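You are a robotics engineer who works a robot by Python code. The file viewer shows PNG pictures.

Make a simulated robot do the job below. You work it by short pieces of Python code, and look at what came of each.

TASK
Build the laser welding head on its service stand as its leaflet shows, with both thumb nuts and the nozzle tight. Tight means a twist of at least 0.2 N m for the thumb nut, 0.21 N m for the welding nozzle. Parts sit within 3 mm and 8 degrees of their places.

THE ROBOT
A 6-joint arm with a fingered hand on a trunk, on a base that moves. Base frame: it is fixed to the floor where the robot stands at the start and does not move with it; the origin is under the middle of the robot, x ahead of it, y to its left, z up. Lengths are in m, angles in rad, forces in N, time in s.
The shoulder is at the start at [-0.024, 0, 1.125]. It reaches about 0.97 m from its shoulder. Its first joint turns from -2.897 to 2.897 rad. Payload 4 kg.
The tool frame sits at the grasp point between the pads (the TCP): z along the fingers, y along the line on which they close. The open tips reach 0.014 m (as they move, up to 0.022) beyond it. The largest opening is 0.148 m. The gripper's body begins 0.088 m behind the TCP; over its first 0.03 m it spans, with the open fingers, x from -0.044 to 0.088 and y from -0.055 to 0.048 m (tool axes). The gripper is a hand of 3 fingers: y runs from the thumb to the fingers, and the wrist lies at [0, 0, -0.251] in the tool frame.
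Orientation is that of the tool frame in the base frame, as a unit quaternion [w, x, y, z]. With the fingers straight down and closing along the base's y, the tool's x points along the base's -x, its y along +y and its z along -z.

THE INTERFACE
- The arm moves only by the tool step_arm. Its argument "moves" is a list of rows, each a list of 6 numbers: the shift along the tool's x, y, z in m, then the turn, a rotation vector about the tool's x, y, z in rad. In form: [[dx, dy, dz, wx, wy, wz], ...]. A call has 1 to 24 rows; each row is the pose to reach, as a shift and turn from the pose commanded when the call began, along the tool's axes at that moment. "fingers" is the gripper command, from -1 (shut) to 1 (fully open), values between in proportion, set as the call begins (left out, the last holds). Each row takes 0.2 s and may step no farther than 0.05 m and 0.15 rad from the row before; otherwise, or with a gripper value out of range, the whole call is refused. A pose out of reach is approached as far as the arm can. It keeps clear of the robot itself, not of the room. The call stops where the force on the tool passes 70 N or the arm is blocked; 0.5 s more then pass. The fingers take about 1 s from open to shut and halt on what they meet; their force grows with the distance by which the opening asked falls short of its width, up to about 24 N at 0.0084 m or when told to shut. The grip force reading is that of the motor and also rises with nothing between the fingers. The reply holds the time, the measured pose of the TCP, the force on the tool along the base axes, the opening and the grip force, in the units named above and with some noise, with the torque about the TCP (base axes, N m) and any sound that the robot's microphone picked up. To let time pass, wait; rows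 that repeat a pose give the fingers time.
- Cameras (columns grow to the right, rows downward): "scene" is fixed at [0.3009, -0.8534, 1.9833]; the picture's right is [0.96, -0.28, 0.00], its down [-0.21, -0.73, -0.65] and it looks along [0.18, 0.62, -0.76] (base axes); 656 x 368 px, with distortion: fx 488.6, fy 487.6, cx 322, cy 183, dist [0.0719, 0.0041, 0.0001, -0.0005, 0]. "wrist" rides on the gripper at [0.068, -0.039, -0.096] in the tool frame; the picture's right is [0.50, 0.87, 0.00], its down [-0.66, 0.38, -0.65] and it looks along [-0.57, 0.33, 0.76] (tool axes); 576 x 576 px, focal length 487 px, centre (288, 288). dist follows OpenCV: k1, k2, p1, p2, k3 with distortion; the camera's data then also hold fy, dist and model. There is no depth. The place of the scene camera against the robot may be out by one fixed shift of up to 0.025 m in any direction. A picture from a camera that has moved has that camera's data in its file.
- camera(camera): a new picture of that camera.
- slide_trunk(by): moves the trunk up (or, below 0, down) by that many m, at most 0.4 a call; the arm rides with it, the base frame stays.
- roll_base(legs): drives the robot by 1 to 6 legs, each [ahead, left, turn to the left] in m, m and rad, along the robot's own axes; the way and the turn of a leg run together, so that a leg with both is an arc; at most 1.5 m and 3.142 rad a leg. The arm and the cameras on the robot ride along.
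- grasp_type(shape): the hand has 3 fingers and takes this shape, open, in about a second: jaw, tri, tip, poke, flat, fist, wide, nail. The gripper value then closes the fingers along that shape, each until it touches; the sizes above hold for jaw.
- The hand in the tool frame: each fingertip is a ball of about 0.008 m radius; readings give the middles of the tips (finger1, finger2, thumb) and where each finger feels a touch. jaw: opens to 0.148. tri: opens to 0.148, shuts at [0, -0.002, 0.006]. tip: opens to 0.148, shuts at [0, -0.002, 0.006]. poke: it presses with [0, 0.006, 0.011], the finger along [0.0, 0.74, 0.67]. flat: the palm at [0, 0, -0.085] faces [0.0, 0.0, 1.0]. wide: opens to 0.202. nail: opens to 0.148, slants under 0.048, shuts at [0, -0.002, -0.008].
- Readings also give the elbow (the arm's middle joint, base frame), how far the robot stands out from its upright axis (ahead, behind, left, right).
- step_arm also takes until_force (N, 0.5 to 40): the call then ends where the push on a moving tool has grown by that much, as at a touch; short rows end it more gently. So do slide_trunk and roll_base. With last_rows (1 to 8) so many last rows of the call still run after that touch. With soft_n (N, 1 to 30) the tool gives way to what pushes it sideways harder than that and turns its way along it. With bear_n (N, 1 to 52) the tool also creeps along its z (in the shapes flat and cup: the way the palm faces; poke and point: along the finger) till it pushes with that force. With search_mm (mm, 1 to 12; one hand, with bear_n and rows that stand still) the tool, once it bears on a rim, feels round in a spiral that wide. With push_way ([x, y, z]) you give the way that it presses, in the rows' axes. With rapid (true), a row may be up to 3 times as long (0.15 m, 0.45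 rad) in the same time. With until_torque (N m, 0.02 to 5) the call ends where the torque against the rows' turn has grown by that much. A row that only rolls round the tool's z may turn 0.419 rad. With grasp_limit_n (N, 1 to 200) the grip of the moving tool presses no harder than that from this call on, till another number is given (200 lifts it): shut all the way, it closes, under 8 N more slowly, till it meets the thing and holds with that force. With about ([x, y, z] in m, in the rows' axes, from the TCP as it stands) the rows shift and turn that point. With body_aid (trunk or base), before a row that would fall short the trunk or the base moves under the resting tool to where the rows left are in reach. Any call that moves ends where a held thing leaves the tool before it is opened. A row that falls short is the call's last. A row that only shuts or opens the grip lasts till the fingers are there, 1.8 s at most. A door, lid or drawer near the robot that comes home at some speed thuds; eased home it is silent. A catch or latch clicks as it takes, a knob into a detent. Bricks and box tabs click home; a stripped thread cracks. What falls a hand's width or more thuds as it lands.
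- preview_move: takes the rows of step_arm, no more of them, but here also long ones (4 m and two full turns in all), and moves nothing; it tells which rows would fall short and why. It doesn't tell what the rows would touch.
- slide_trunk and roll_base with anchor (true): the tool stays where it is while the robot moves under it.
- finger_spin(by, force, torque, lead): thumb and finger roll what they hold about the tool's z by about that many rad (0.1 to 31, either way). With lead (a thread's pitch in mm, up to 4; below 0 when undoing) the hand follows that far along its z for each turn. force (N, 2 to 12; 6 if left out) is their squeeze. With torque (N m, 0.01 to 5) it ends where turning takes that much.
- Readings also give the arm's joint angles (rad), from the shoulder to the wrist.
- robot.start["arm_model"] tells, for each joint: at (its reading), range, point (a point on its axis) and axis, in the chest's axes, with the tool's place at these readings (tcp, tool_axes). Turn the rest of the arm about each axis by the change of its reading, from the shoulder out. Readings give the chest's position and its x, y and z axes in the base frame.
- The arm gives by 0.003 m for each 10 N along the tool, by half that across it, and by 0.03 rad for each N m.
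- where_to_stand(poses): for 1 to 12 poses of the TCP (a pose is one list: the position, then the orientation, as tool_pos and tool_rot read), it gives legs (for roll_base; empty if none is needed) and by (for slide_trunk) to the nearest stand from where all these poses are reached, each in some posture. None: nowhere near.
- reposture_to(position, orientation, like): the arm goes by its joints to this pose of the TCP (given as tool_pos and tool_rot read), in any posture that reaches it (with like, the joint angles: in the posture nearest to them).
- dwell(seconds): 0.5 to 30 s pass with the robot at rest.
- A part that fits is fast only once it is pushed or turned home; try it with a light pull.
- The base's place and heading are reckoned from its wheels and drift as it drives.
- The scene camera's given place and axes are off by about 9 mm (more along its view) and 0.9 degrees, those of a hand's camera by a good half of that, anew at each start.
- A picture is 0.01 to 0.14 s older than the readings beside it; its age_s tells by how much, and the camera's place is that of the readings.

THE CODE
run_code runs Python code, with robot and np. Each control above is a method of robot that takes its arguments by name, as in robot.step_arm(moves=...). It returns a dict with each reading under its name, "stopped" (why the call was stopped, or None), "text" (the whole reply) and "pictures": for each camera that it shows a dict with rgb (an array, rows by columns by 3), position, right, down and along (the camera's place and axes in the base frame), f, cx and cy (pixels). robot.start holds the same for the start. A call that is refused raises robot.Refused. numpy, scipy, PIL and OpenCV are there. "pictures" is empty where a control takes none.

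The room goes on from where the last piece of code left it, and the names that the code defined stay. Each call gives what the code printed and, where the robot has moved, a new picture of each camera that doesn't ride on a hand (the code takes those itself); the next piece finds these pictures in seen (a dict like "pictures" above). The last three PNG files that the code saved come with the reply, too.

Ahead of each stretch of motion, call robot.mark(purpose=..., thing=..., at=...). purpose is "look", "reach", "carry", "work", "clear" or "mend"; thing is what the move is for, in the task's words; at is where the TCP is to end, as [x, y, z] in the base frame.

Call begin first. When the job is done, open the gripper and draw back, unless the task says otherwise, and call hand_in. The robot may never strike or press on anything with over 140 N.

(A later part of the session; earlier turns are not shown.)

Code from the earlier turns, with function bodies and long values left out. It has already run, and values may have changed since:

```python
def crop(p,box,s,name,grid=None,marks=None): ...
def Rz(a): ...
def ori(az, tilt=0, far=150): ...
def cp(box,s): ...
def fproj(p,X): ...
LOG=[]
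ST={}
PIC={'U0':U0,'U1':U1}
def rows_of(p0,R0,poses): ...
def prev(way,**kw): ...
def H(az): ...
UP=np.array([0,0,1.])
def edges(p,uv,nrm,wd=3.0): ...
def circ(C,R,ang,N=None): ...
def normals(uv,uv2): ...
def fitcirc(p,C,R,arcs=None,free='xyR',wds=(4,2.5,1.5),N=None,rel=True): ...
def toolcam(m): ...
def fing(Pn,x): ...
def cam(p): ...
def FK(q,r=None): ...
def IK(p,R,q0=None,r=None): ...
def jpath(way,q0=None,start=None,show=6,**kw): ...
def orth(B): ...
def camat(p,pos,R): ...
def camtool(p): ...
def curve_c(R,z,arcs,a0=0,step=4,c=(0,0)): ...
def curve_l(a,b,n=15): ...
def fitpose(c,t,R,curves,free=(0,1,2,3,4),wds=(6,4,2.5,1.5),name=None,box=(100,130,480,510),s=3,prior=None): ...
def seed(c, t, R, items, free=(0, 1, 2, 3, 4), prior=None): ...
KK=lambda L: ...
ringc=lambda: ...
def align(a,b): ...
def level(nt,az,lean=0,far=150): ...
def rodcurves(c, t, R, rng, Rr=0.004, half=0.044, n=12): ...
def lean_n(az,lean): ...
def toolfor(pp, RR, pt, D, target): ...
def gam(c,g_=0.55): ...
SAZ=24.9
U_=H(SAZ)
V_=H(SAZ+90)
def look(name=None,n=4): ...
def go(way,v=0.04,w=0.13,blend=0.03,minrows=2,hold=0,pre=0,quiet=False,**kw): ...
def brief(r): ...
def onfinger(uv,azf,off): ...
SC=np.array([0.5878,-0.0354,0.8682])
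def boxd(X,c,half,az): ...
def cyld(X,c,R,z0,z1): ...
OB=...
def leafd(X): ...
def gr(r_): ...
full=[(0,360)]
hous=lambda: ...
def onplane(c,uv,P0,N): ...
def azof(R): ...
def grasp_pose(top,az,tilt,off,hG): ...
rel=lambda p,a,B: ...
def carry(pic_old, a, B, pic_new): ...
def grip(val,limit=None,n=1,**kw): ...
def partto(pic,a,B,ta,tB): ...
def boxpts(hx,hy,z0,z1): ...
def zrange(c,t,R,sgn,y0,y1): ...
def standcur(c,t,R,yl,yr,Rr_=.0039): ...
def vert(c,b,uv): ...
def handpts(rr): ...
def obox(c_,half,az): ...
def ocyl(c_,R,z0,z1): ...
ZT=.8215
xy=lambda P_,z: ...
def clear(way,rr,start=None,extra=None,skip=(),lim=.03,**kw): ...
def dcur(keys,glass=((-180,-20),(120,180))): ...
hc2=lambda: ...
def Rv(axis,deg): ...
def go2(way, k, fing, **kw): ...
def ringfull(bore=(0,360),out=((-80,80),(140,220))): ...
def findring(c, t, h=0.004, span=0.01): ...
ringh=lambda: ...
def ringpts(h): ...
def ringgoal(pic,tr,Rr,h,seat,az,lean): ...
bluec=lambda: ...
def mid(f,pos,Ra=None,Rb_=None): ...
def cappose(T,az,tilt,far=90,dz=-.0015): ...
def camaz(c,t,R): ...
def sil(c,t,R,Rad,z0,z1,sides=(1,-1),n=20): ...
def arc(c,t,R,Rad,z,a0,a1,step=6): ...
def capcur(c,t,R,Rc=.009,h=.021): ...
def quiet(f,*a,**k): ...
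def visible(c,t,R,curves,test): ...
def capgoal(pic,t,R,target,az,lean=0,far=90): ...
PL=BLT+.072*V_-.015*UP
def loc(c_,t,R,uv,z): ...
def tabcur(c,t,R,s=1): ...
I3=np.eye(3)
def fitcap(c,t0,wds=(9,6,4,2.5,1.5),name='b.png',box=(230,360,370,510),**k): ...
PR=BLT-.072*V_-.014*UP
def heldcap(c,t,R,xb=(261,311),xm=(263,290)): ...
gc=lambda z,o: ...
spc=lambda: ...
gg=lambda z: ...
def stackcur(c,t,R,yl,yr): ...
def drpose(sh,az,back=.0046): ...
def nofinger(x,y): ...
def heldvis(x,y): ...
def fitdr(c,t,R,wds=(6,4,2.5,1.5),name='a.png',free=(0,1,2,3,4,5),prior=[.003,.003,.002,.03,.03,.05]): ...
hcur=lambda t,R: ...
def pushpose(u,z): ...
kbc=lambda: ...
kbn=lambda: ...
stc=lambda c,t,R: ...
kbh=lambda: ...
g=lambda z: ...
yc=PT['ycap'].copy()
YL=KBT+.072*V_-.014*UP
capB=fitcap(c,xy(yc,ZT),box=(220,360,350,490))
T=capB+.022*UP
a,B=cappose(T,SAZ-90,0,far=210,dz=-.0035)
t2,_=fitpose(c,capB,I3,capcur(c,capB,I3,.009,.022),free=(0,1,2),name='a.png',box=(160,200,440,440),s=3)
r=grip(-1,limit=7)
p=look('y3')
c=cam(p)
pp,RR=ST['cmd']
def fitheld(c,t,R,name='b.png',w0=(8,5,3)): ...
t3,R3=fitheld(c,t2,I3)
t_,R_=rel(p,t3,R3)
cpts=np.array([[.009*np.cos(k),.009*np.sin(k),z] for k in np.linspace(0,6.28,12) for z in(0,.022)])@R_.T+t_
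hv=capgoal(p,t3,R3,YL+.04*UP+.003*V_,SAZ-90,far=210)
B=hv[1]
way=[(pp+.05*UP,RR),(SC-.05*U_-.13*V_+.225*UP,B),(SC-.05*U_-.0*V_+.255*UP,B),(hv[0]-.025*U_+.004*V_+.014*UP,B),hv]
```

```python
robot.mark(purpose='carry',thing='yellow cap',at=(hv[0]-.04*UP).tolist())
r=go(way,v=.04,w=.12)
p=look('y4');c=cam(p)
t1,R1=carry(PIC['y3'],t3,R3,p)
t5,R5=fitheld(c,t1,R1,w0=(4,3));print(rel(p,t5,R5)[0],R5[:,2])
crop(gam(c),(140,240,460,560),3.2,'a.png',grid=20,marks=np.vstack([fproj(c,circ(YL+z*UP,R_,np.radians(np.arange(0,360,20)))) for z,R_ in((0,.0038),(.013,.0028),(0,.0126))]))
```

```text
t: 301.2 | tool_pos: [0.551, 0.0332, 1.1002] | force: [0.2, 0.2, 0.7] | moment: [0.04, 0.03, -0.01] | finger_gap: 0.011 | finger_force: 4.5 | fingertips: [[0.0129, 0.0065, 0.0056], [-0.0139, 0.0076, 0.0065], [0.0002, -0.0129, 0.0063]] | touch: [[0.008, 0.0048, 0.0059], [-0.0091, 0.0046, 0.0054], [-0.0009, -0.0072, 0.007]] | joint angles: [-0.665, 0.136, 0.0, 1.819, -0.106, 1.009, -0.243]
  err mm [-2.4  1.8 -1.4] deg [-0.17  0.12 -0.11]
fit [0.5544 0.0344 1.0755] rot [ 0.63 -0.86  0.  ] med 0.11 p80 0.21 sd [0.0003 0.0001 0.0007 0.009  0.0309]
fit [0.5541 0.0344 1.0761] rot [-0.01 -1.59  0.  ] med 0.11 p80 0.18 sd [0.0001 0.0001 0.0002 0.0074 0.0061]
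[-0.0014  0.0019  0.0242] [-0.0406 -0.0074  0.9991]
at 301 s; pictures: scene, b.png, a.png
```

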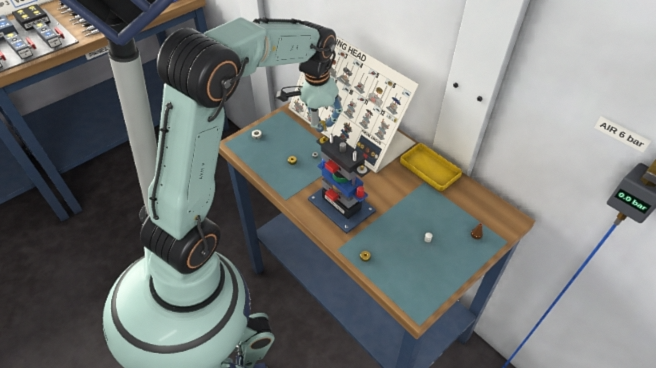

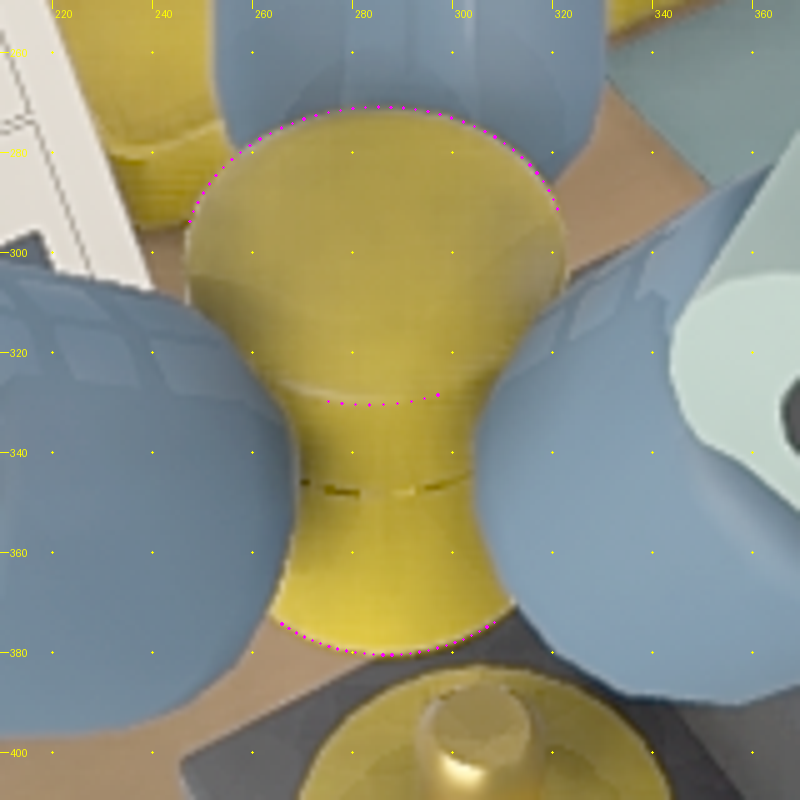

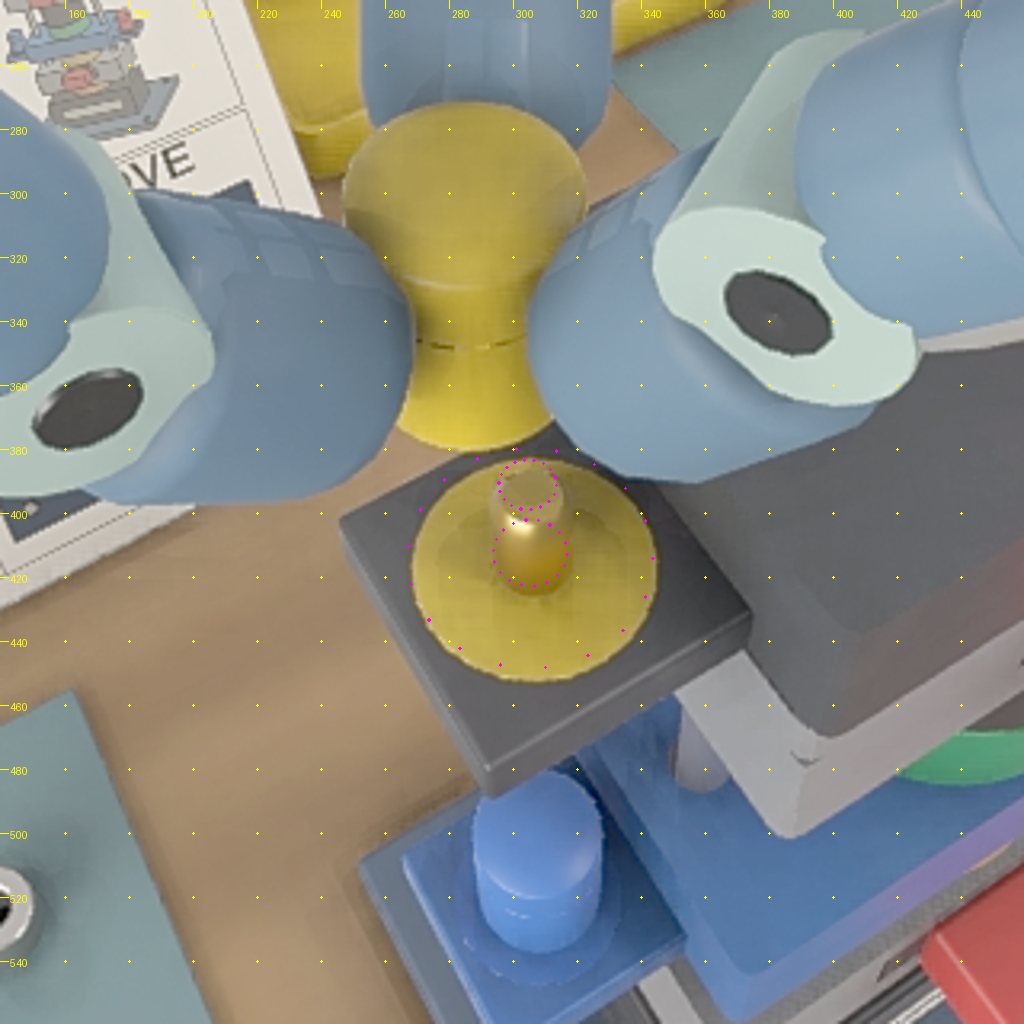

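```python
def fitpin(c,t):
    tp,_=fitpose(gam(c),t,I3,[curve_c(.0126,.0003,full)],free=(0,1),wds=(6,4))
    tp,_=fitpose(gam(c),tp,I3,[curve_c(.0126,.0003,full)],free=(0,1,2),wds=(2.5,1.5),name='b.png',box=(240,360,380,490),s=6,prior=[.003,.003,.001,1,1,1])
    tt,_=fitpose(gam(c),tp+.013*UP,I3,[curve_c(.0028,0,full,step=12)],free=(0,1),wds=(2,1.5))
    print('pin',tp-t,'top',((tt-tp)*1000).round(1));return tp,tt
tp,tt=fitpin(c,YL)
assert np.linalg.norm((tt-tp)[:2])<.0008
pin=xy((tp+tt)/2,tp[2])
gc=lambda z:capgoal(p,t5,R5,pin+z*UP,SAZ-90,far=210)
clear([gc(.022),gc(0)],[.0145,.016,.013])
r=go([gc(.024),gc(.0165)],v=.008,w=.04,blend=.003)
r=go([gc(-.0015)],v=.004,until_force=4)
p=look('y5');c=cam(p)
t1,R1=carry(PIC['y4'],t5,R5,p);print(t1-pin)
crop(gam(c),(140,200,460,520),3.2,'a.png',grid=20)
```

```text
fit [0.556  0.0297 1.0374] rot [0. 0. 0.] med 0.17 p80 0.28 sd [0. 0.]
fit [0.5563 0.0297 1.0368] rot [0. 0. 0.] med 0.08 p80 0.18 sd [0.0001 0.     0.0003]
fit [0.5563 0.0294 1.0498] rot [0. 0. 0.] med 0.11 p80 0.47 sd [0.0001 0.0001]
pin [-0.0012 -0.0002 -0.0006] top [-0.  -0.3 13. ]
clear {'rodL': (7, 'f20', 2.0), 'h2': (18, 'th0', 2.0), 'kbS': (-1, 'f20', 2.0), 'kbT': (9, 'th0', 2.0)}
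t: 302.5 | tool_pos: [0.5547, 0.027, 1.0768] | force: [0.3, -0.1, -0.5] | moment: [0.01, 0.03, -0.04] | finger_gap: 0.0111 | finger_force: 5.0 | fingertips: [[0.0129, 0.0065, 0.0056], [-0.0139, 0.0076, 0.0065], [0.0002, -0.0129, 0.0063]] | touch: [[0.0083, 0.0052, 0.0067], [-0.0085, 0.005, 0.0056], [-0.0007, -0.0075, 0.0071]] | joint angles: [-0.634, 0.176, 0.0, 1.833, -0.082, 0.983, -0.291]
  err mm [ 1.5 -1.2 -0.9] deg [ 0.25 -0.41  0.35]
t: 304.5 | tool_pos: [0.5562, 0.029, 1.0636] | force: [0.5, 1.4, 1.3] | moment: [0.0, -0.01, 0.0] | finger_gap: 0.011 | finger_force: 5.9 | fingertips: [[0.0128, 0.0083, 0.0059], [-0.0139, 0.0076, 0.0065], [0.0001, -0.0122, 0.0056]] | touch: [[0.0079, 0.0046, 0.0073], [-0.0081, 0.0047, 0.0054], [-0.0009, -0.007, 0.0072]] | joint angles: [-0.632, 0.195, 0.0, 1.85, -0.084, 0.944, -0.29] | stopped in row 7: the force on the tool changed by as much as was asked; the commanded pose now lies on the row's line, as far along as the tool got
  err mm [2.7 0.4 3.5] deg [ 0.28 -0.39  0.31]
[0.0021 0.0007 0.0018]
at 305 s; pictures: scene, b.png, a.png
```

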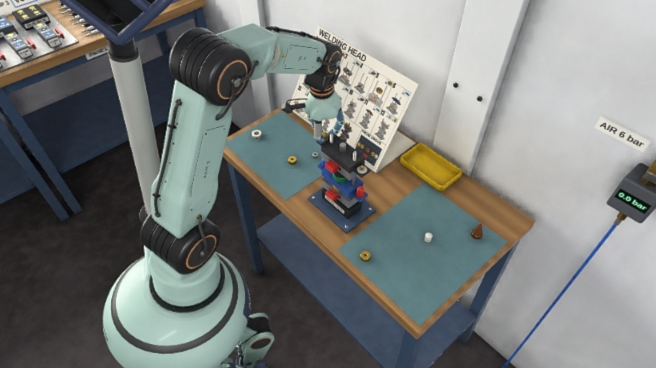

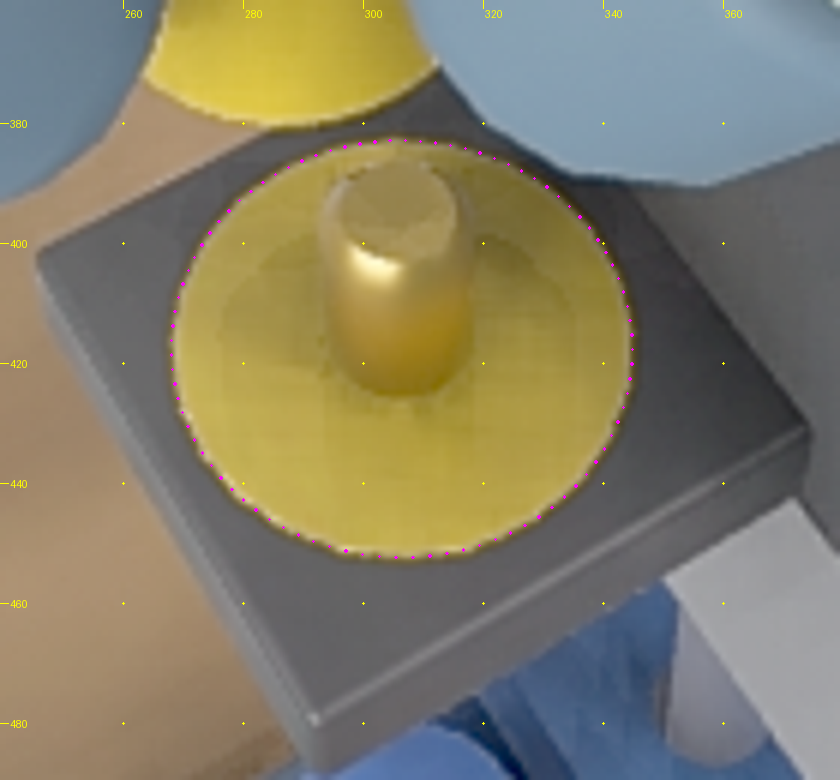

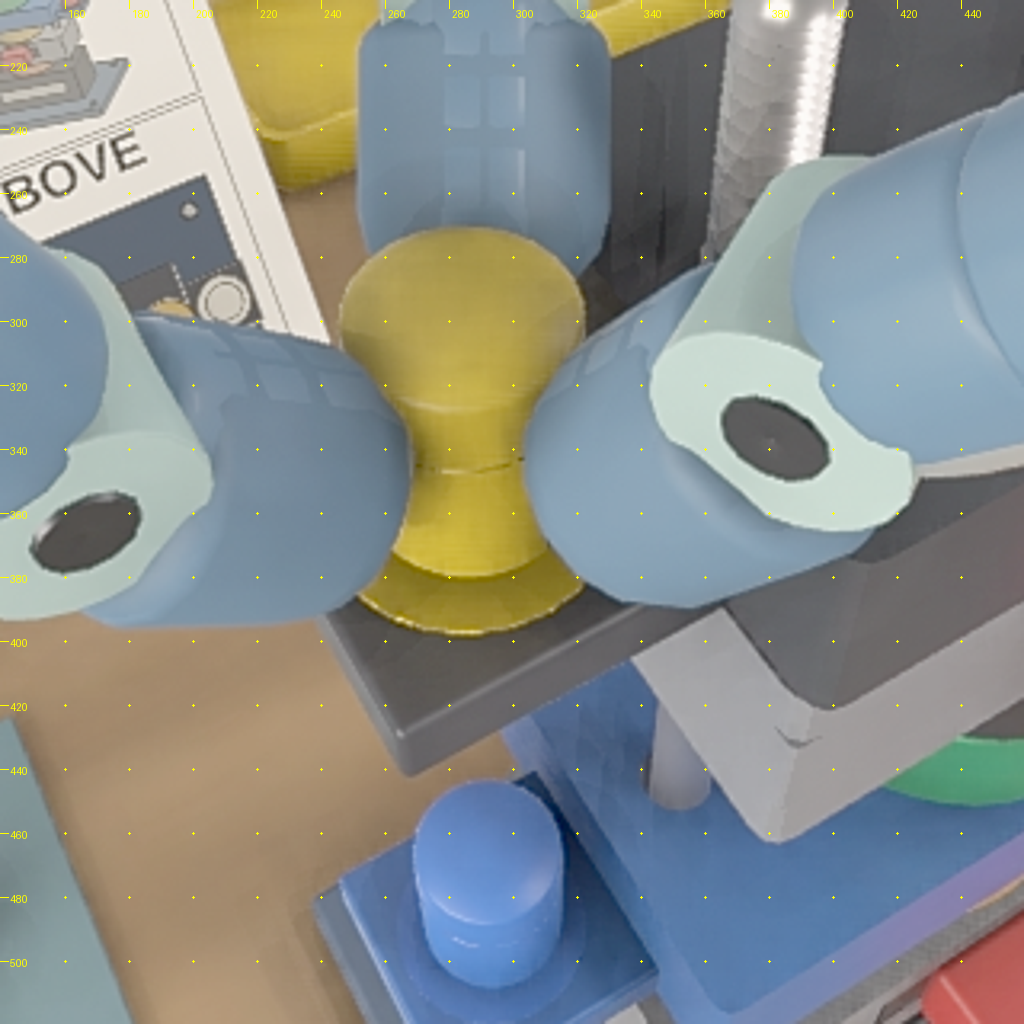

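```python
p0,R0=ST['cmd']
robot.mark(purpose='clear',thing='yellow cap',at=(p0+.045*UP).tolist())
r=go([(p0+.0015*UP+.0005*V_,R0)],hold=1,fingers=gr(.0205),grasp_limit_n=200)
r=go([(p0+.024*UP+.001*V_,R0),(p0+.042*UP-.004*U_,R0)],v=.018,blend=.006)
p=look('y6');c=cam(p)
tp2,_=fitpose(gam(c),tp,I3,arc(c,tp,I3,.0126,.0003,-100,100,4),free=(0,1),wds=(8,5,3,1.5))
crop(gam(c),(200,320,400,500),5,'a.png',grid=10,marks=fproj(c,np.vstack([k[0] for k in capcur(c,tp2,I3,.009,.022)])+tp2+.0003*UP))
```

```text
t: 306.2 | tool_pos: [0.5566, 0.0287, 1.064] | force: [0.1, 1.2, 0.9] | moment: [0.0, 0.01, 0.05] | finger_gap: 0.0236 | finger_force: 0.0 | fingertips: [[0.0141, 0.0066, 0.0036], [-0.0134, 0.007, 0.0037], [0.0004, -0.0148, 0.0036]] | touch: [[0.0078, 0.0044, 0.0037], [-0.0076, 0.0052, 0.0043], -] | joint angles: [-0.632, 0.194, 0.0, 1.85, -0.084, 0.946, -0.29]
  err mm [ 0.8 -1.2 -0.9] deg [-0.07  0.02 -0.01]
t: 307.6 | tool_pos: [0.5516, 0.026, 1.1044] | force: [-0.5, -0.1, 0.1] | moment: [0.01, -0.02, 0.02] | finger_gap: 0.0241 | finger_force: 0.1 | fingertips: [[0.0174, 0.0095, 0.0068], [-0.0179, 0.0112, 0.0052], [0.0007, -0.0204, 0.0056]] | joint angles: [-0.642, 0.138, 0.0, 1.801, -0.08, 1.051, -0.29]
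  err mm [ 0.1 -1.3 -0.3] deg [-0.09 -0.03 -0.01]
fit [0.5583 0.0288 1.0368] rot [0. 0. 0.] med 0.12 p80 0.22 sd [0. 0.]
at 308 s; pictures: scene, a.png
```

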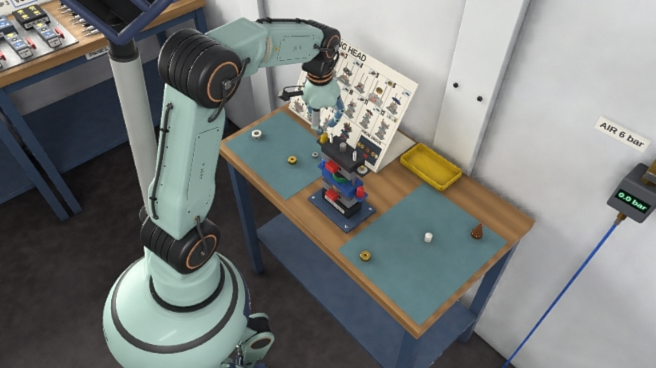

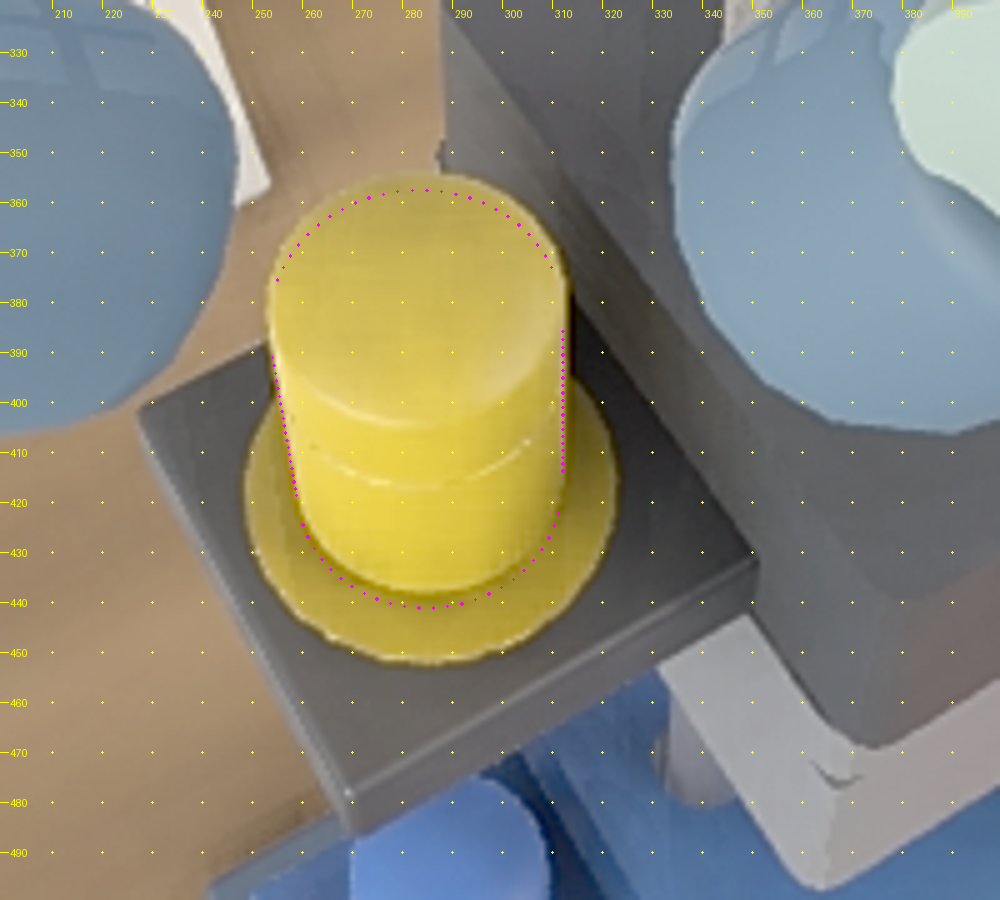

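```python
def capvs(key,P,arcs=(-70,70),name=None,wd=(8,5,3,1.5),top=True):
    c_=cam(PIC[key]);g_=gam(c_)
    (td_,_),s1=quiet(fitpose,g_,P,I3,arc(c_,P,I3,.0126,.0003,*arcs,4),free=(0,1),wds=wd)
    cur=sil(c_,td_,I3,.009,.003,.018)+arc(c_,td_,I3,.009,.0003,-60,60)+(arc(c_,td_,I3,.0089,.022,120,240) if top else [])
    u=fproj(c_,td_+.01*UP)[0].astype(int);box=(u[0]-60,u[1]-60,u[0]+60,u[1]+60)
    (tc_,_),s2=quiet(fitpose,g_,td_+.0003*UP,I3,cur,free=(0,1),wds=(5,3,1.5))
    if name: crop(g_,box,7,name,marks=np.vstack([fproj(c_,np.vstack([k[0] for k in cur])+tc_),fproj(c_,circ(td_+.0003*UP,.0126,np.radians(np.arange(0,360,10))))]))
    d=td_-c_['position'];h=np.hypot(*d[:2]);e=d[:2]/h
    print(key,'view az',np.degrees(np.arctan2(e[1],e[0])).round(),'tan',round(h/-d[2],2),'along',round((tc_-td_)[:2]@e*1000,2),'across',round((tc_-td_)[:2]@[-e[1],e[0]]*1000,2),s1.split('med')[1][:14],s2.split('med')[1][:14])
PLd=PL+.001*UP
capvs('bc7',PLd,name='a.png');capvs('k6',PLd);capvs('h4',PLd);capvs('y4',PLd)
capvs('rc6',PR,name='b.png');capvs('n6',PR,name='c.png');capvs('k4',PR);capvs('k6',PR);capvs('h4',PR)
capvs('y6',tp)
```

```text
bc7 view az -108.0 tan 0.82 along -0.47 across 0.16  0.09 p80 0.37  0.17 p80 0.68
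k6 view az 67.0 tan 0.39 along 0.89 across -0.13  0.14 p80 0.44  0.15 p80 0.71
h4 view az 60.0 tan 0.41 along -1.02 across 0.18  0.09 p80 0.43  0.12 p80 0.32
y4 view az -9.0 tan 0.33 along 1.14 across 1.3  0.13 p80 0.35  0.21 p80 0.68
rc6 view az 56.0 tan 1.24 along 2.28 across -0.3  0.18 p80 0.42  0.12 p80 0.34
n6 view az 1.0 tan 1.39 along -3.38 across 1.33  0.18 p80 0.61  0.11 p80 0.65
k4 view az -19.0 tan 0.57 along 0.81 across 0.09  0.09 p80 0.17  0.22 p80 0.41
k6 view az -19.0 tan 0.42 along 0.89 across 0.09  0.08 p80 0.19  0.24 p80 0.34
h4 view az -12.0 tan 0.44 along 1.0 across -0.19  0.21 p80 0.47  0.14 p80 0.28
y6 view az -0.0 tan 0.52 along 1.03 across -0.25  0.13 p80 0.21  0.34 p80 0.8
at 308 s; pictures: a.png, b.png, c.png
```

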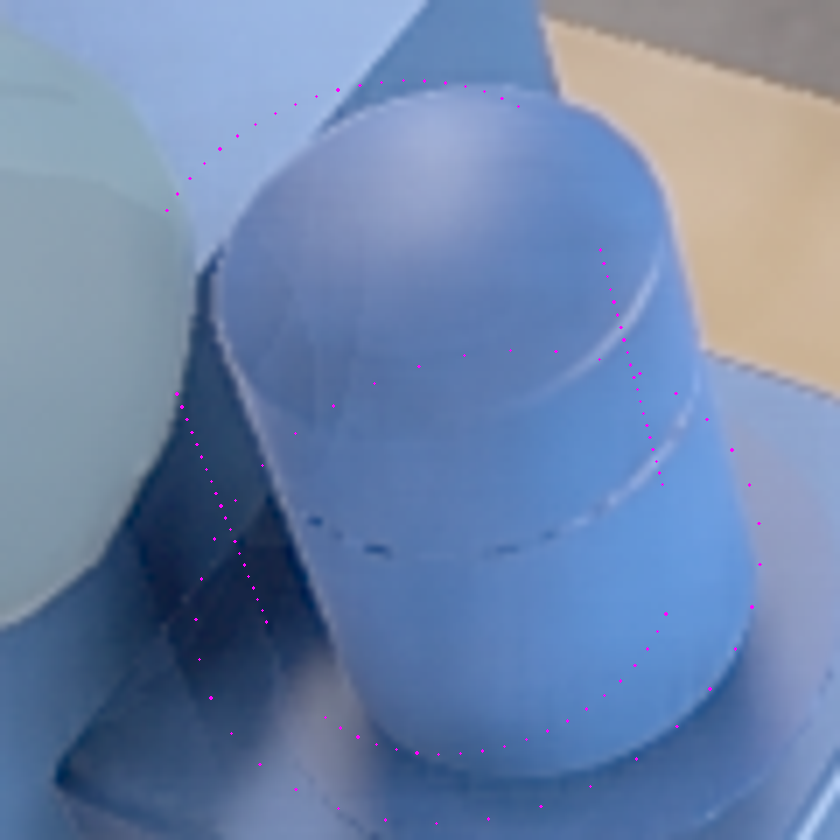

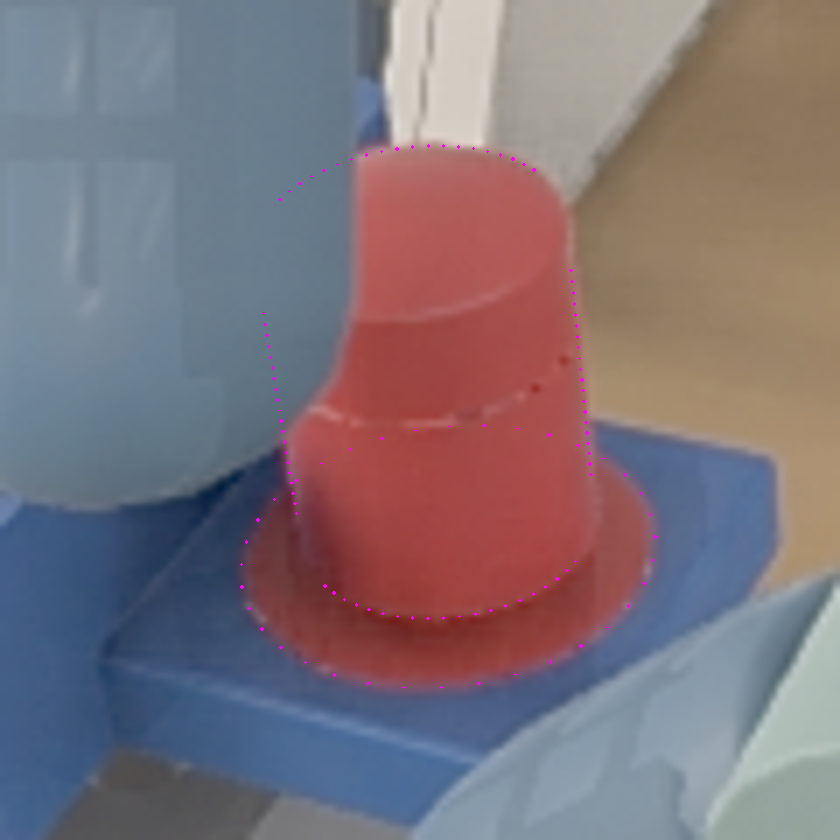

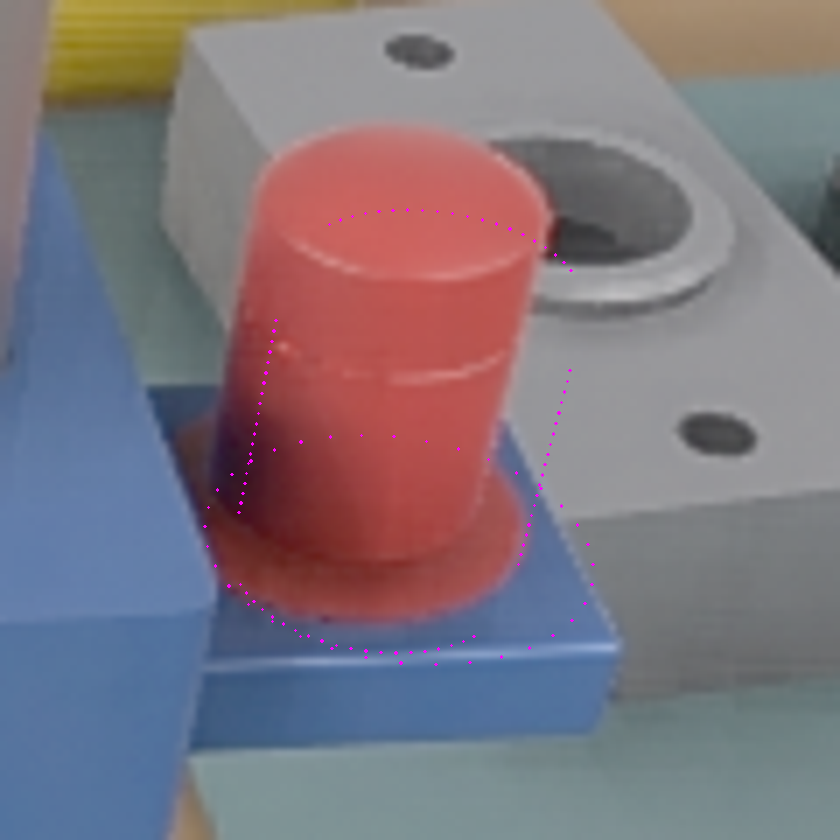

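```python
cq=cam(PIC['bc7']);gq=gam(cq);K=cp((140,220,460,540),3)
tq,Rq=seed(cq,PLd,Rz(SAZ),[('p',[.016,-.0155,0],K(232,630)),('p',[.0157,.0147,-.008],K(500,794)),('p',[-.0157,.0147,0],K(648,503)),('p',[.0157,.0147,0],K(495,750))],free=(0,1,2,5))
tq,Rq=fitpose(gq,tq,Rq,[curve_l([-.0158,.004,-.0002],[-.0158,.013,-.0002],15),curve_l([.0158,-.013,-.0078],[.0158,.013,-.0078],25),curve_l([-.012,.0148,-.0078],[.014,.0148,-.0078],25),curve_c(.0126,.0003,[(-10,80)])],free=(0,1,2,5),wds=(3,2,1.5))
cur=sil(cq,tq,I3,.009,.003,.018)+arc(cq,tq,I3,.009,.0003,-60,60)+arc(cq,tq,I3,.0089,.022,120,240)
tc_,_=fitpose(gq,tq+.001*UP,I3,cur,free=(0,1),wds=(6,4,2.5,1.5),name='a.png',box=(210,320,370,490),s=5)
d=tq-cq['position'];e=d[:2]/np.hypot(*d[:2]);print('along',(tc_-tq)[:2]@e*1000,'across',(tc_-tq)[:2]@[-e[1],e[0]]*1000,'tan',np.hypot(*d[:2])/-d[2],'(with 1 mm lift assumed)')
# leaflet views
crop(gam(cam(PIC['n1'])),(410,150,560,270),7,'b.png')
crop(gam(cam(PIC['k1'])),(200,0,400,160),5,'c.png')
```

```text
seed rms 1.15
fit [0.5575 0.0316 0.9377] rot [0.   0.   1.03] med 0.17 p80 0.29 sd [0.0001 0.0002 0.0003 0.004 ]
fit [0.5576 0.0312 0.9387] rot [0. 0. 0.] med 0.19 p80 0.39 sd [0.0001 0.0001]
along 0.31255606260041835 across 0.19405283111282412 tan 0.788938646480316 (with 1 mm lift assumed)
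at 308 s; pictures: a.png, b.png, c.png
```

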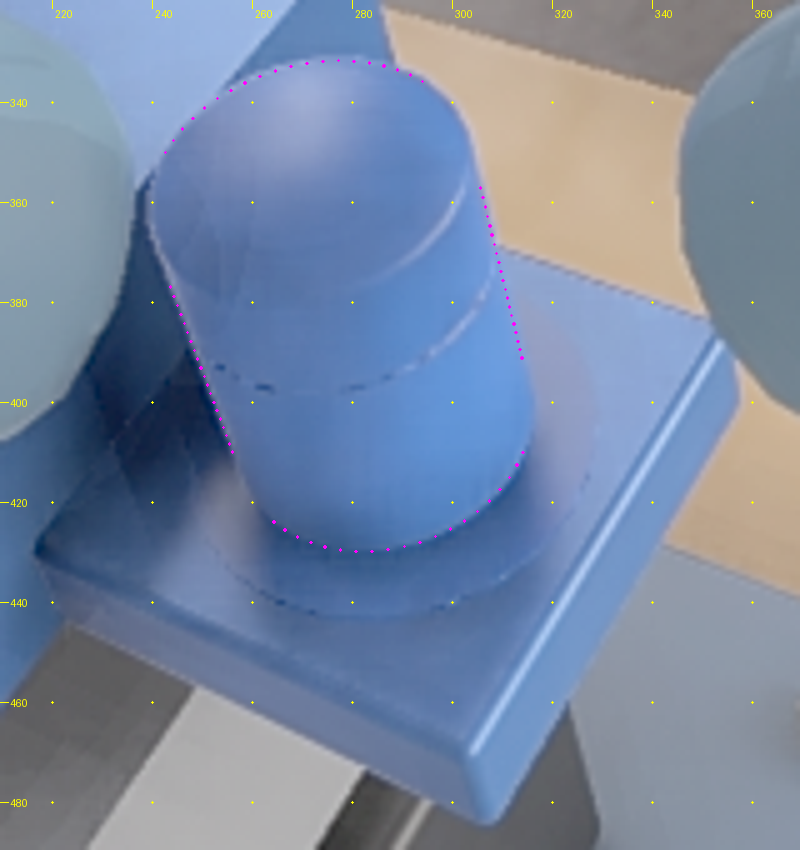

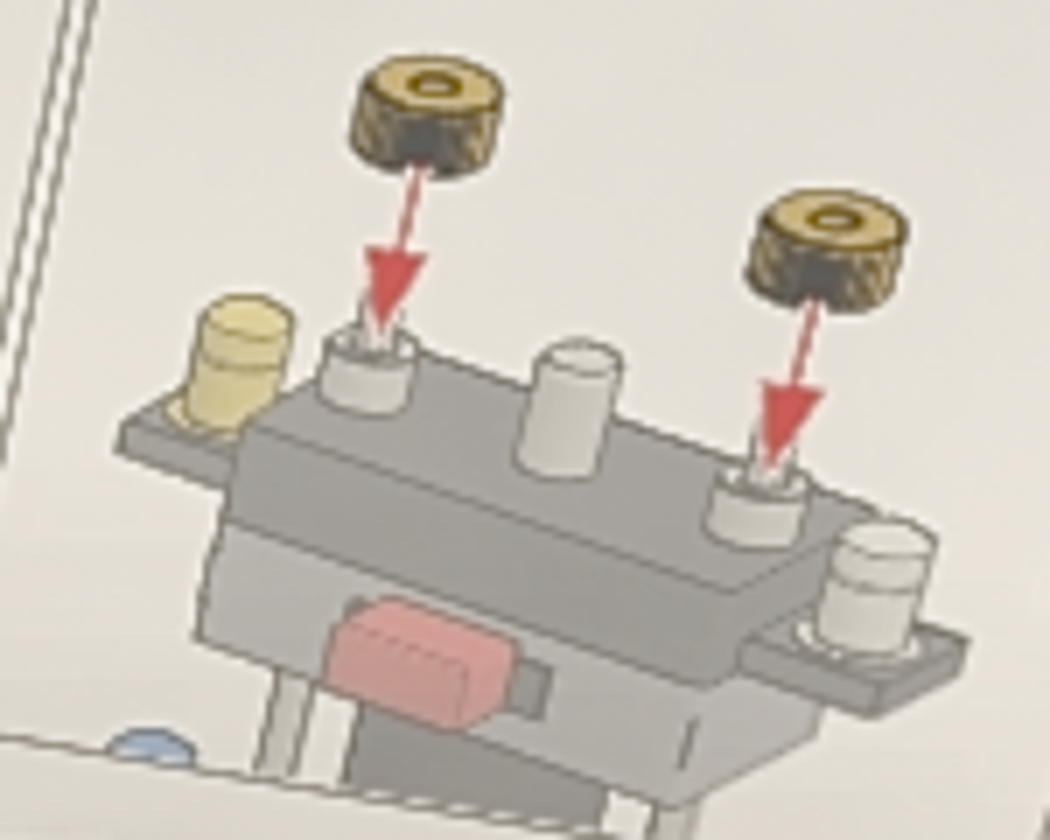

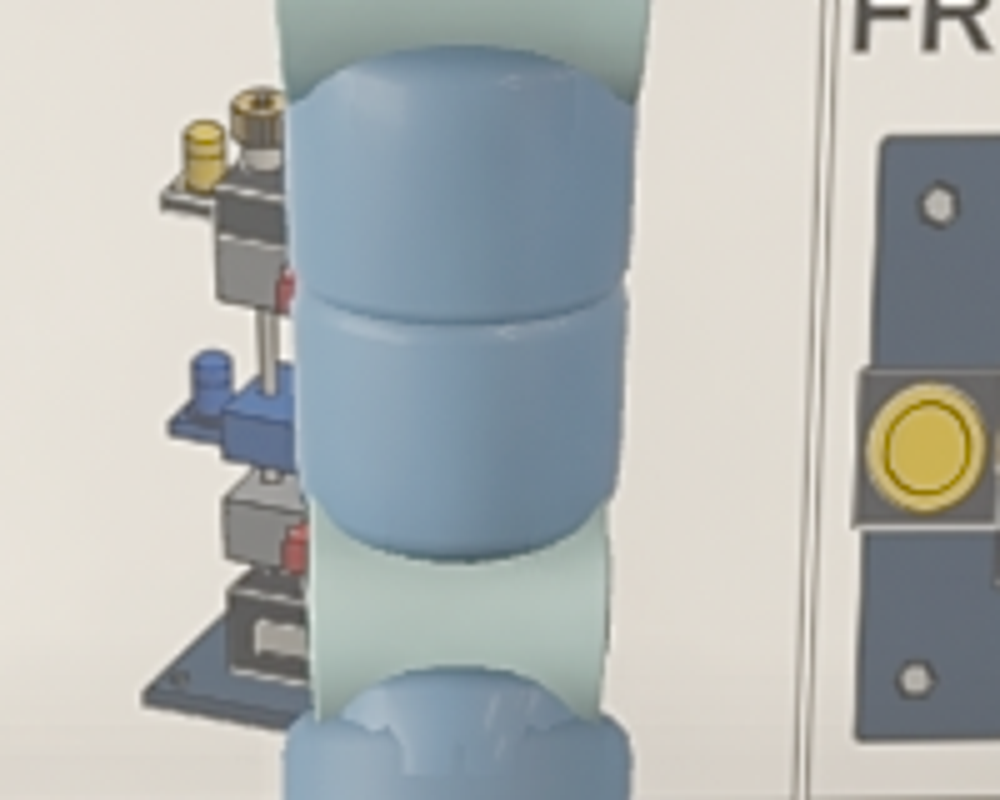

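```python
B=ori(SAZ-90,0,210)
top=tp2+.0245*UP
pr=lambda z:(top+(z+.0155)*UP,B)
robot.mark(purpose='work',thing='yellow cap',at=pr(-.002)[0].tolist())
r=go([pr(.004)],v=.012,fingers=gr(.0105))
pA=look('y7');cmdA=pr(.004);ST['cmd']=cmdA
zs=[]
r=go([pr(-.008)],v=.002,until_force=14)
print(r['text'])
print(FK(r['joint angles'])[0][2]-cmdA[0][2],r['tool_pos'][2]-cmdA[0][2])
cmdB=ST['cmd']
pB=look('y8');ST['cmd']=cmdB
crop(gam(cam(pA)),(160,260,440,500),3.2,'b.png',grid=20);crop(gam(cam(pB)),(160,260,440,500),3.2,'a.png',grid=20)
```

```text
t: 308.8 | tool_pos: [0.5581, 0.0293, 1.08] | force: [0.3, -0.2, -0.3] | moment: [0.01, -0.03, -0.01] | finger_gap: 0.0072 | finger_force: 3.8 | fingertips: [[0.0069, 0.0032, 0.0035], [-0.0056, 0.0021, 0.0042], [-0.0002, -0.0085, 0.0037]] | joint angles: [-0.642, 0.211, 0.0, 1.772, -0.096, 1.056, -0.269]
  err mm [-0.1 -0.1 -1. ] deg [-0.24  0.1  -0.41]
t: 310.6 | tool_pos: [0.559, 0.0308, 1.0691] | force: [-0.7, 1.2, 4.5] | moment: [0.01, -0.01, 0.0] | finger_gap: 0.005 | finger_force: 0.1 | fingertips: [[0.0085, 0.0067, 0.0071], [-0.0095, 0.0056, 0.0057], [0.0007, -0.0114, 0.0062]] | touch: [[0.0082, 0.0038, 0.0113], [-0.0071, 0.0038, 0.0099], [0.0003, -0.0081, 0.0086]] | joint angles: [-0.641, 0.222, 0.0, 1.785, -0.098, 1.03, -0.267]
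  err mm [1.  0.9 0.9] deg [-0.12 -0.03 -0.33]
t: 310.6
tool_pos: [0.559, 0.0308, 1.0691]
tool_rot: [0.002, 0.305, 0.953, 0.0]
force: [-0.7, 1.2, 4.5]
moment: [0.01, -0.01, 0.0]
finger_gap: 0.005
finger_force: 0.1
shape: jaw
fingertips: [[0.0085, 0.0067, 0.0071], [-0.0095, 0.0056, 0.0057], [0.0007, -0.0114, 0.0062]]
touch: [[0.0082, 0.0038, 0.0113], [-0.0071, 0.0038, 0.0099], [0.0003, -0.0081, 0.0086]]
joint angles: [-0.641, 0.222, 0.0, 1.785, -0.098, 1.03, -0.267]
elbow: [0.3101, -0.163, 1.4683]
joints allow a turn about the tool's z of: [3.142, -2.618]
trunk travel left (down, up): [-0.275, 0.042]
robot x, y, heading: [0.1912, -0.2382, -0.004]
stands out: [0.422, 0.278, 0.349, 0.26]
chest position: [0.1396, -0.2368, 1.1293]
chest axes: [[0.9913, -0.0026, -0.1319], [0.0026, 1.0, 0.0], [0.1319, -0.0004, 0.9913]]
-0.01048925794102007 -0.011687277923775774
at 311 s; pictures: scene, b.png, a.png
```

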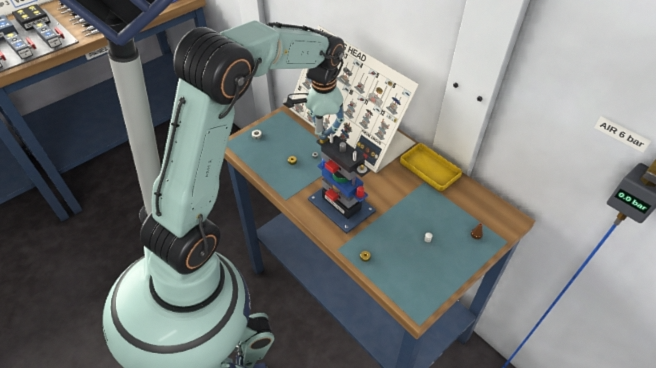

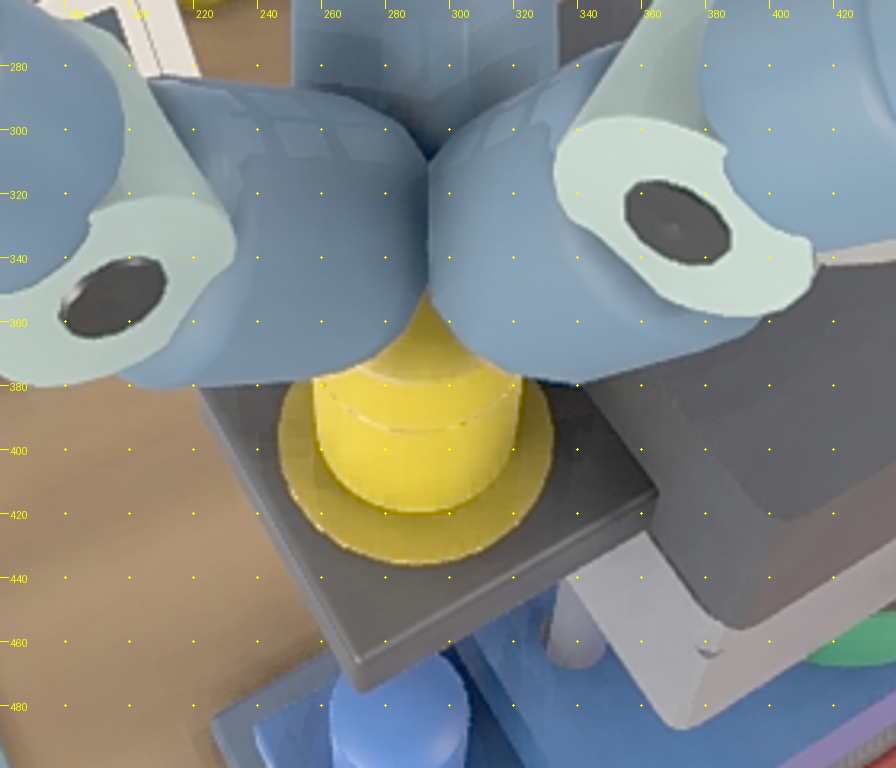

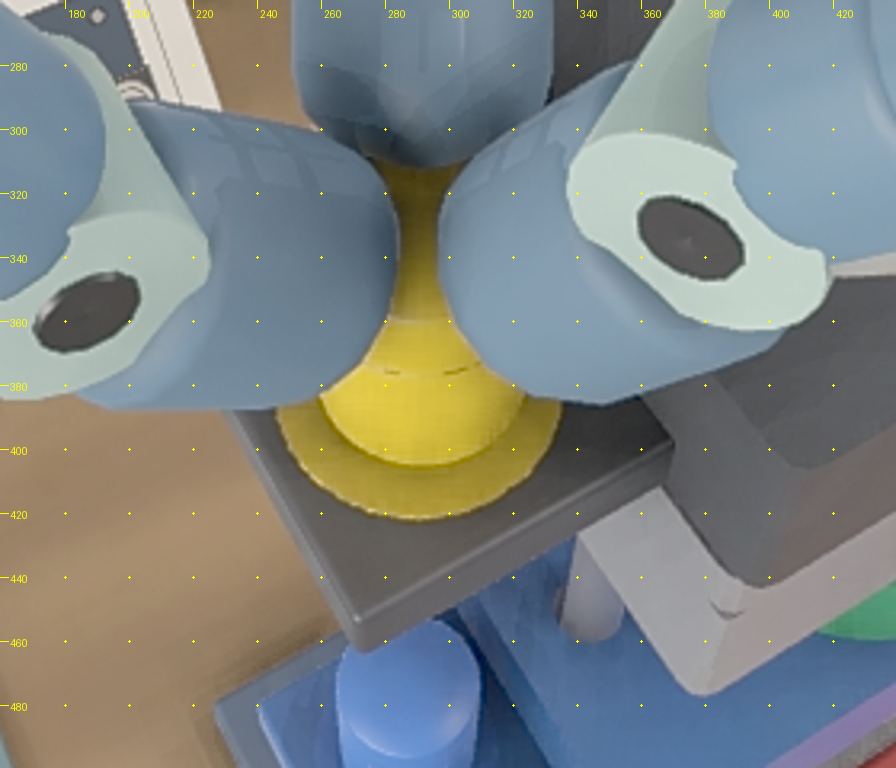

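```python
def lift_of(key,P,arcs=(-60,60),ca=(-45,45)):
    c_=cam(PIC[key]);g_=gam(c_)
    (td_,_),s1=quiet(fitpose,g_,P,I3,arc(c_,P,I3,.0126,.0003,*arcs,3),free=(0,1),wds=(6,4,2.5,1.5))
    (tc_,_),s2=quiet(fitpose,g_,td_+.0013*UP,I3,arc(c_,td_,I3,.009,.0003,*ca,3),free=(2,),wds=(5,3,1.5))
    print(key,'cap bottom over disc mm',round((tc_-td_)[2]*1000-.3,2),s1.split('med')[1][:14],s2.split('med')[1][:14])
for k in('y6','y7','y8'):lift_of(k,tp2)
r=go([pr(-.015)],v=.002,until_force=12)
print(r['text'].split('\n')[-1], [l for l in r['text'].split('\n') if 'sound' in l or 'click' in l])
cmdB=ST['cmd']
pB=look('y9');ST['cmd']=cmdB
lift_of('y9',tp2)
crop(gam(cam(pB)),(160,260,440,500),3.2,'a.png',grid=20)
```

```text
y6 cap bottom over disc mm 2.32  0.14 p80 0.23  0.09 p80 0.15
y7 cap bottom over disc mm 2.32  0.11 p80 0.18  0.09 p80 0.13
y8 cap bottom over disc mm 2.02  0.16 p80 0.27  0.41 p80 0.54
t: 312.3 | tool_pos: [0.5583, 0.0308, 1.0661] | force: [-2.4, 2.6, 13.2] | moment: [0.09, 0.08, -0.01] | finger_gap: 0.0055 | finger_force: 0.1 | fingertips: [[0.0106, 0.0067, 0.0058], [-0.0107, 0.0057, 0.0071], [0.0002, -0.01, 0.006]] | touch: [[0.008, 0.0048, 0.0096], [-0.0057, 0.0032, 0.0072], [0.0003, -0.0095, 0.0075]] | joint angles: [-0.641, 0.225, 0.0, 1.791, -0.094, 1.018, -0.269] | heard: snap
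  err mm [-0.6  1.7  4.6] deg [ 0.05 -0.1  -0.52]
heard: snap []
y9 cap bottom over disc mm 1.24  0.08 p80 0.41  0.18 p80 0.53
at 312 s; pictures: scene, a.png
```

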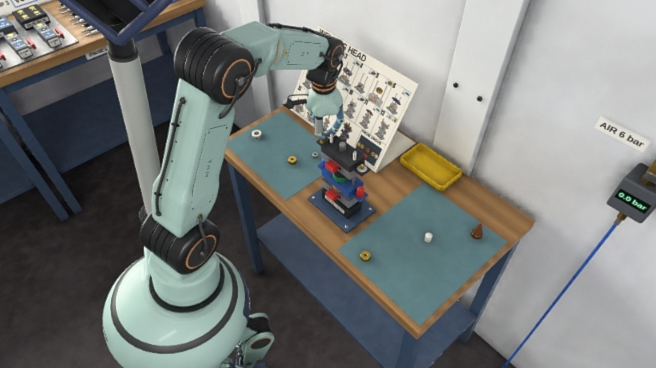

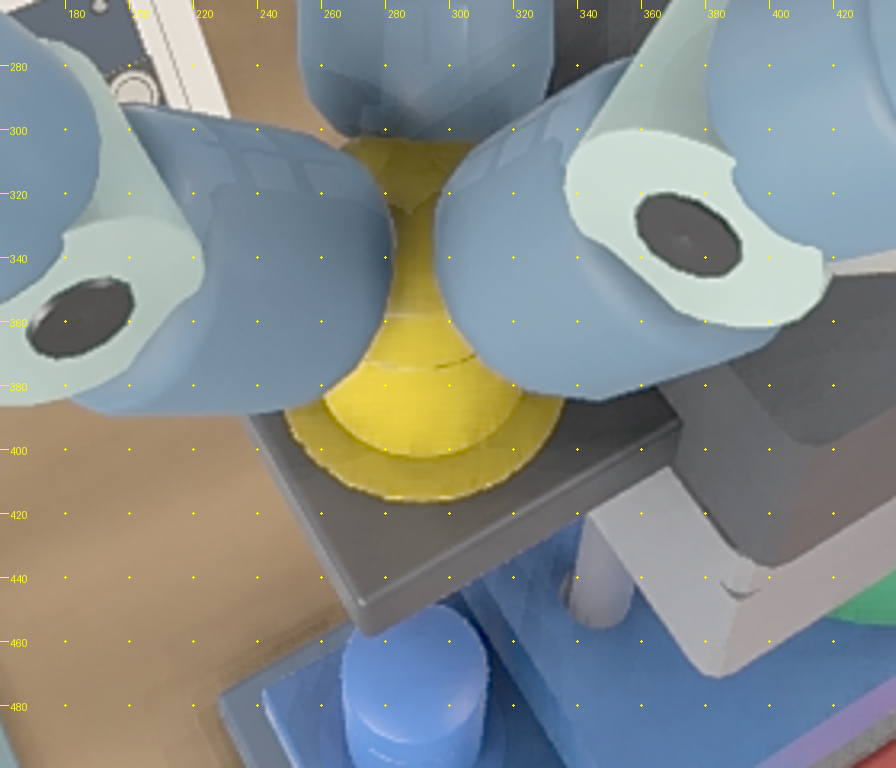

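```python
print(type(LOG),len(LOG),type(LOG[-1]))
for i,L in enumerate(LOG):
    s=str(L)
    if 'heard' in s: print(i,s[s.find('t:'):s.find('t:')+12],s[s.find('heard'):s.find('heard')+40])
p0,R0=ST['cmd']
r=go([(p0+.0016*UP,R0)],hold=1,fingers=gr(.0178))
r=grip(-1,limit=9)
p1,R1_=ST['cmd']
r=go([(p1+.004*UP,R1_)],v=.001,until_force=2.5)
cmdB=ST['cmd'];print(cmdB[0]-p1)
pB=look('y10');ST['cmd']=cmdB
lift_of('y10',tp2,arcs=(-40,40),ca=(-30,30))
crop(gam(cam(pB)),(160,260,440,500),3.2,'a.png',grid=20)
```

```text
<class 'list'> 142 <class 'dict'>
141  heard': 'snap'}
t: 314.9 | tool_pos: [0.5575, 0.0302, 1.0623] | force: [0.0, -0.2, 0.8] | moment: [0.0, 0.03, 0.0] | finger_gap: 0.0202 | finger_force: 3.4 | fingertips: [[0.0133, 0.0072, 0.004], [-0.0129, 0.007, 0.0039], [0.0002, -0.0154, 0.0058]] | touch: [[0.0078, 0.0047, 0.0053], [-0.0065, 0.0047, 0.006], [0.0003, -0.0088, 0.0046]] | joint angles: [-0.639, 0.227, 0.0, 1.801, -0.096, 1.005, -0.269]
  err mm [ 0.2  0.8 -1.5] deg [-0.03 -0.09 -0.26]
t: 315.6 | tool_pos: [0.5575, 0.0301, 1.0625] | force: [0.5, -0.1, 0.2] | mean force: [-0.29, -0.02, 0.47] | moment: [-0.04, -0.03, -0.01] | finger_gap: 0.0174 | finger_force: 6.9 | fingertips: [[0.0127, 0.0082, 0.0047], [-0.0123, 0.0069, 0.005], [0.0009, -0.0149, 0.0053]] | touch: [[0.008, 0.0047, 0.0056], [-0.0083, 0.0034, 0.0051], [0.0005, -0.0092, 0.0066]] | joint angles: [-0.639, 0.227, 0.0, 1.801, -0.096, 1.005, -0.269]
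t: 317.1 | tool_pos: [0.5572, 0.0291, 1.0638] | force: [-0.6, 0.2, -0.8] | moment: [0.02, -0.02, 0.01] | finger_gap: 0.0175 | finger_force: 8.5 | fingertips: [[0.0135, 0.0074, 0.0051], [-0.0123, 0.0069, 0.005], [0.0009, -0.0149, 0.0053]] | touch: [[0.0078, 0.005, 0.0048], [-0.0065, 0.0039, 0.005], [0.0007, -0.0088, 0.0039]] | joint angles: [-0.639, 0.225, 0.0, 1.799, -0.096, 1.009, -0.269] | stopped in row 5: the force on the tool changed by as much as was asked; the commanded pose now lies on the row's line, as far along as the tool got
  err mm [ 0.1  0.7 -3.8] deg [ 0.03 -0.04 -0.4 ]
[0.     0.     0.0002]
y10 cap bottom over disc mm 0.63  0.1 p80 0.25   0.1 p80 0.15
at 317 s; pictures: scene, a.png
```

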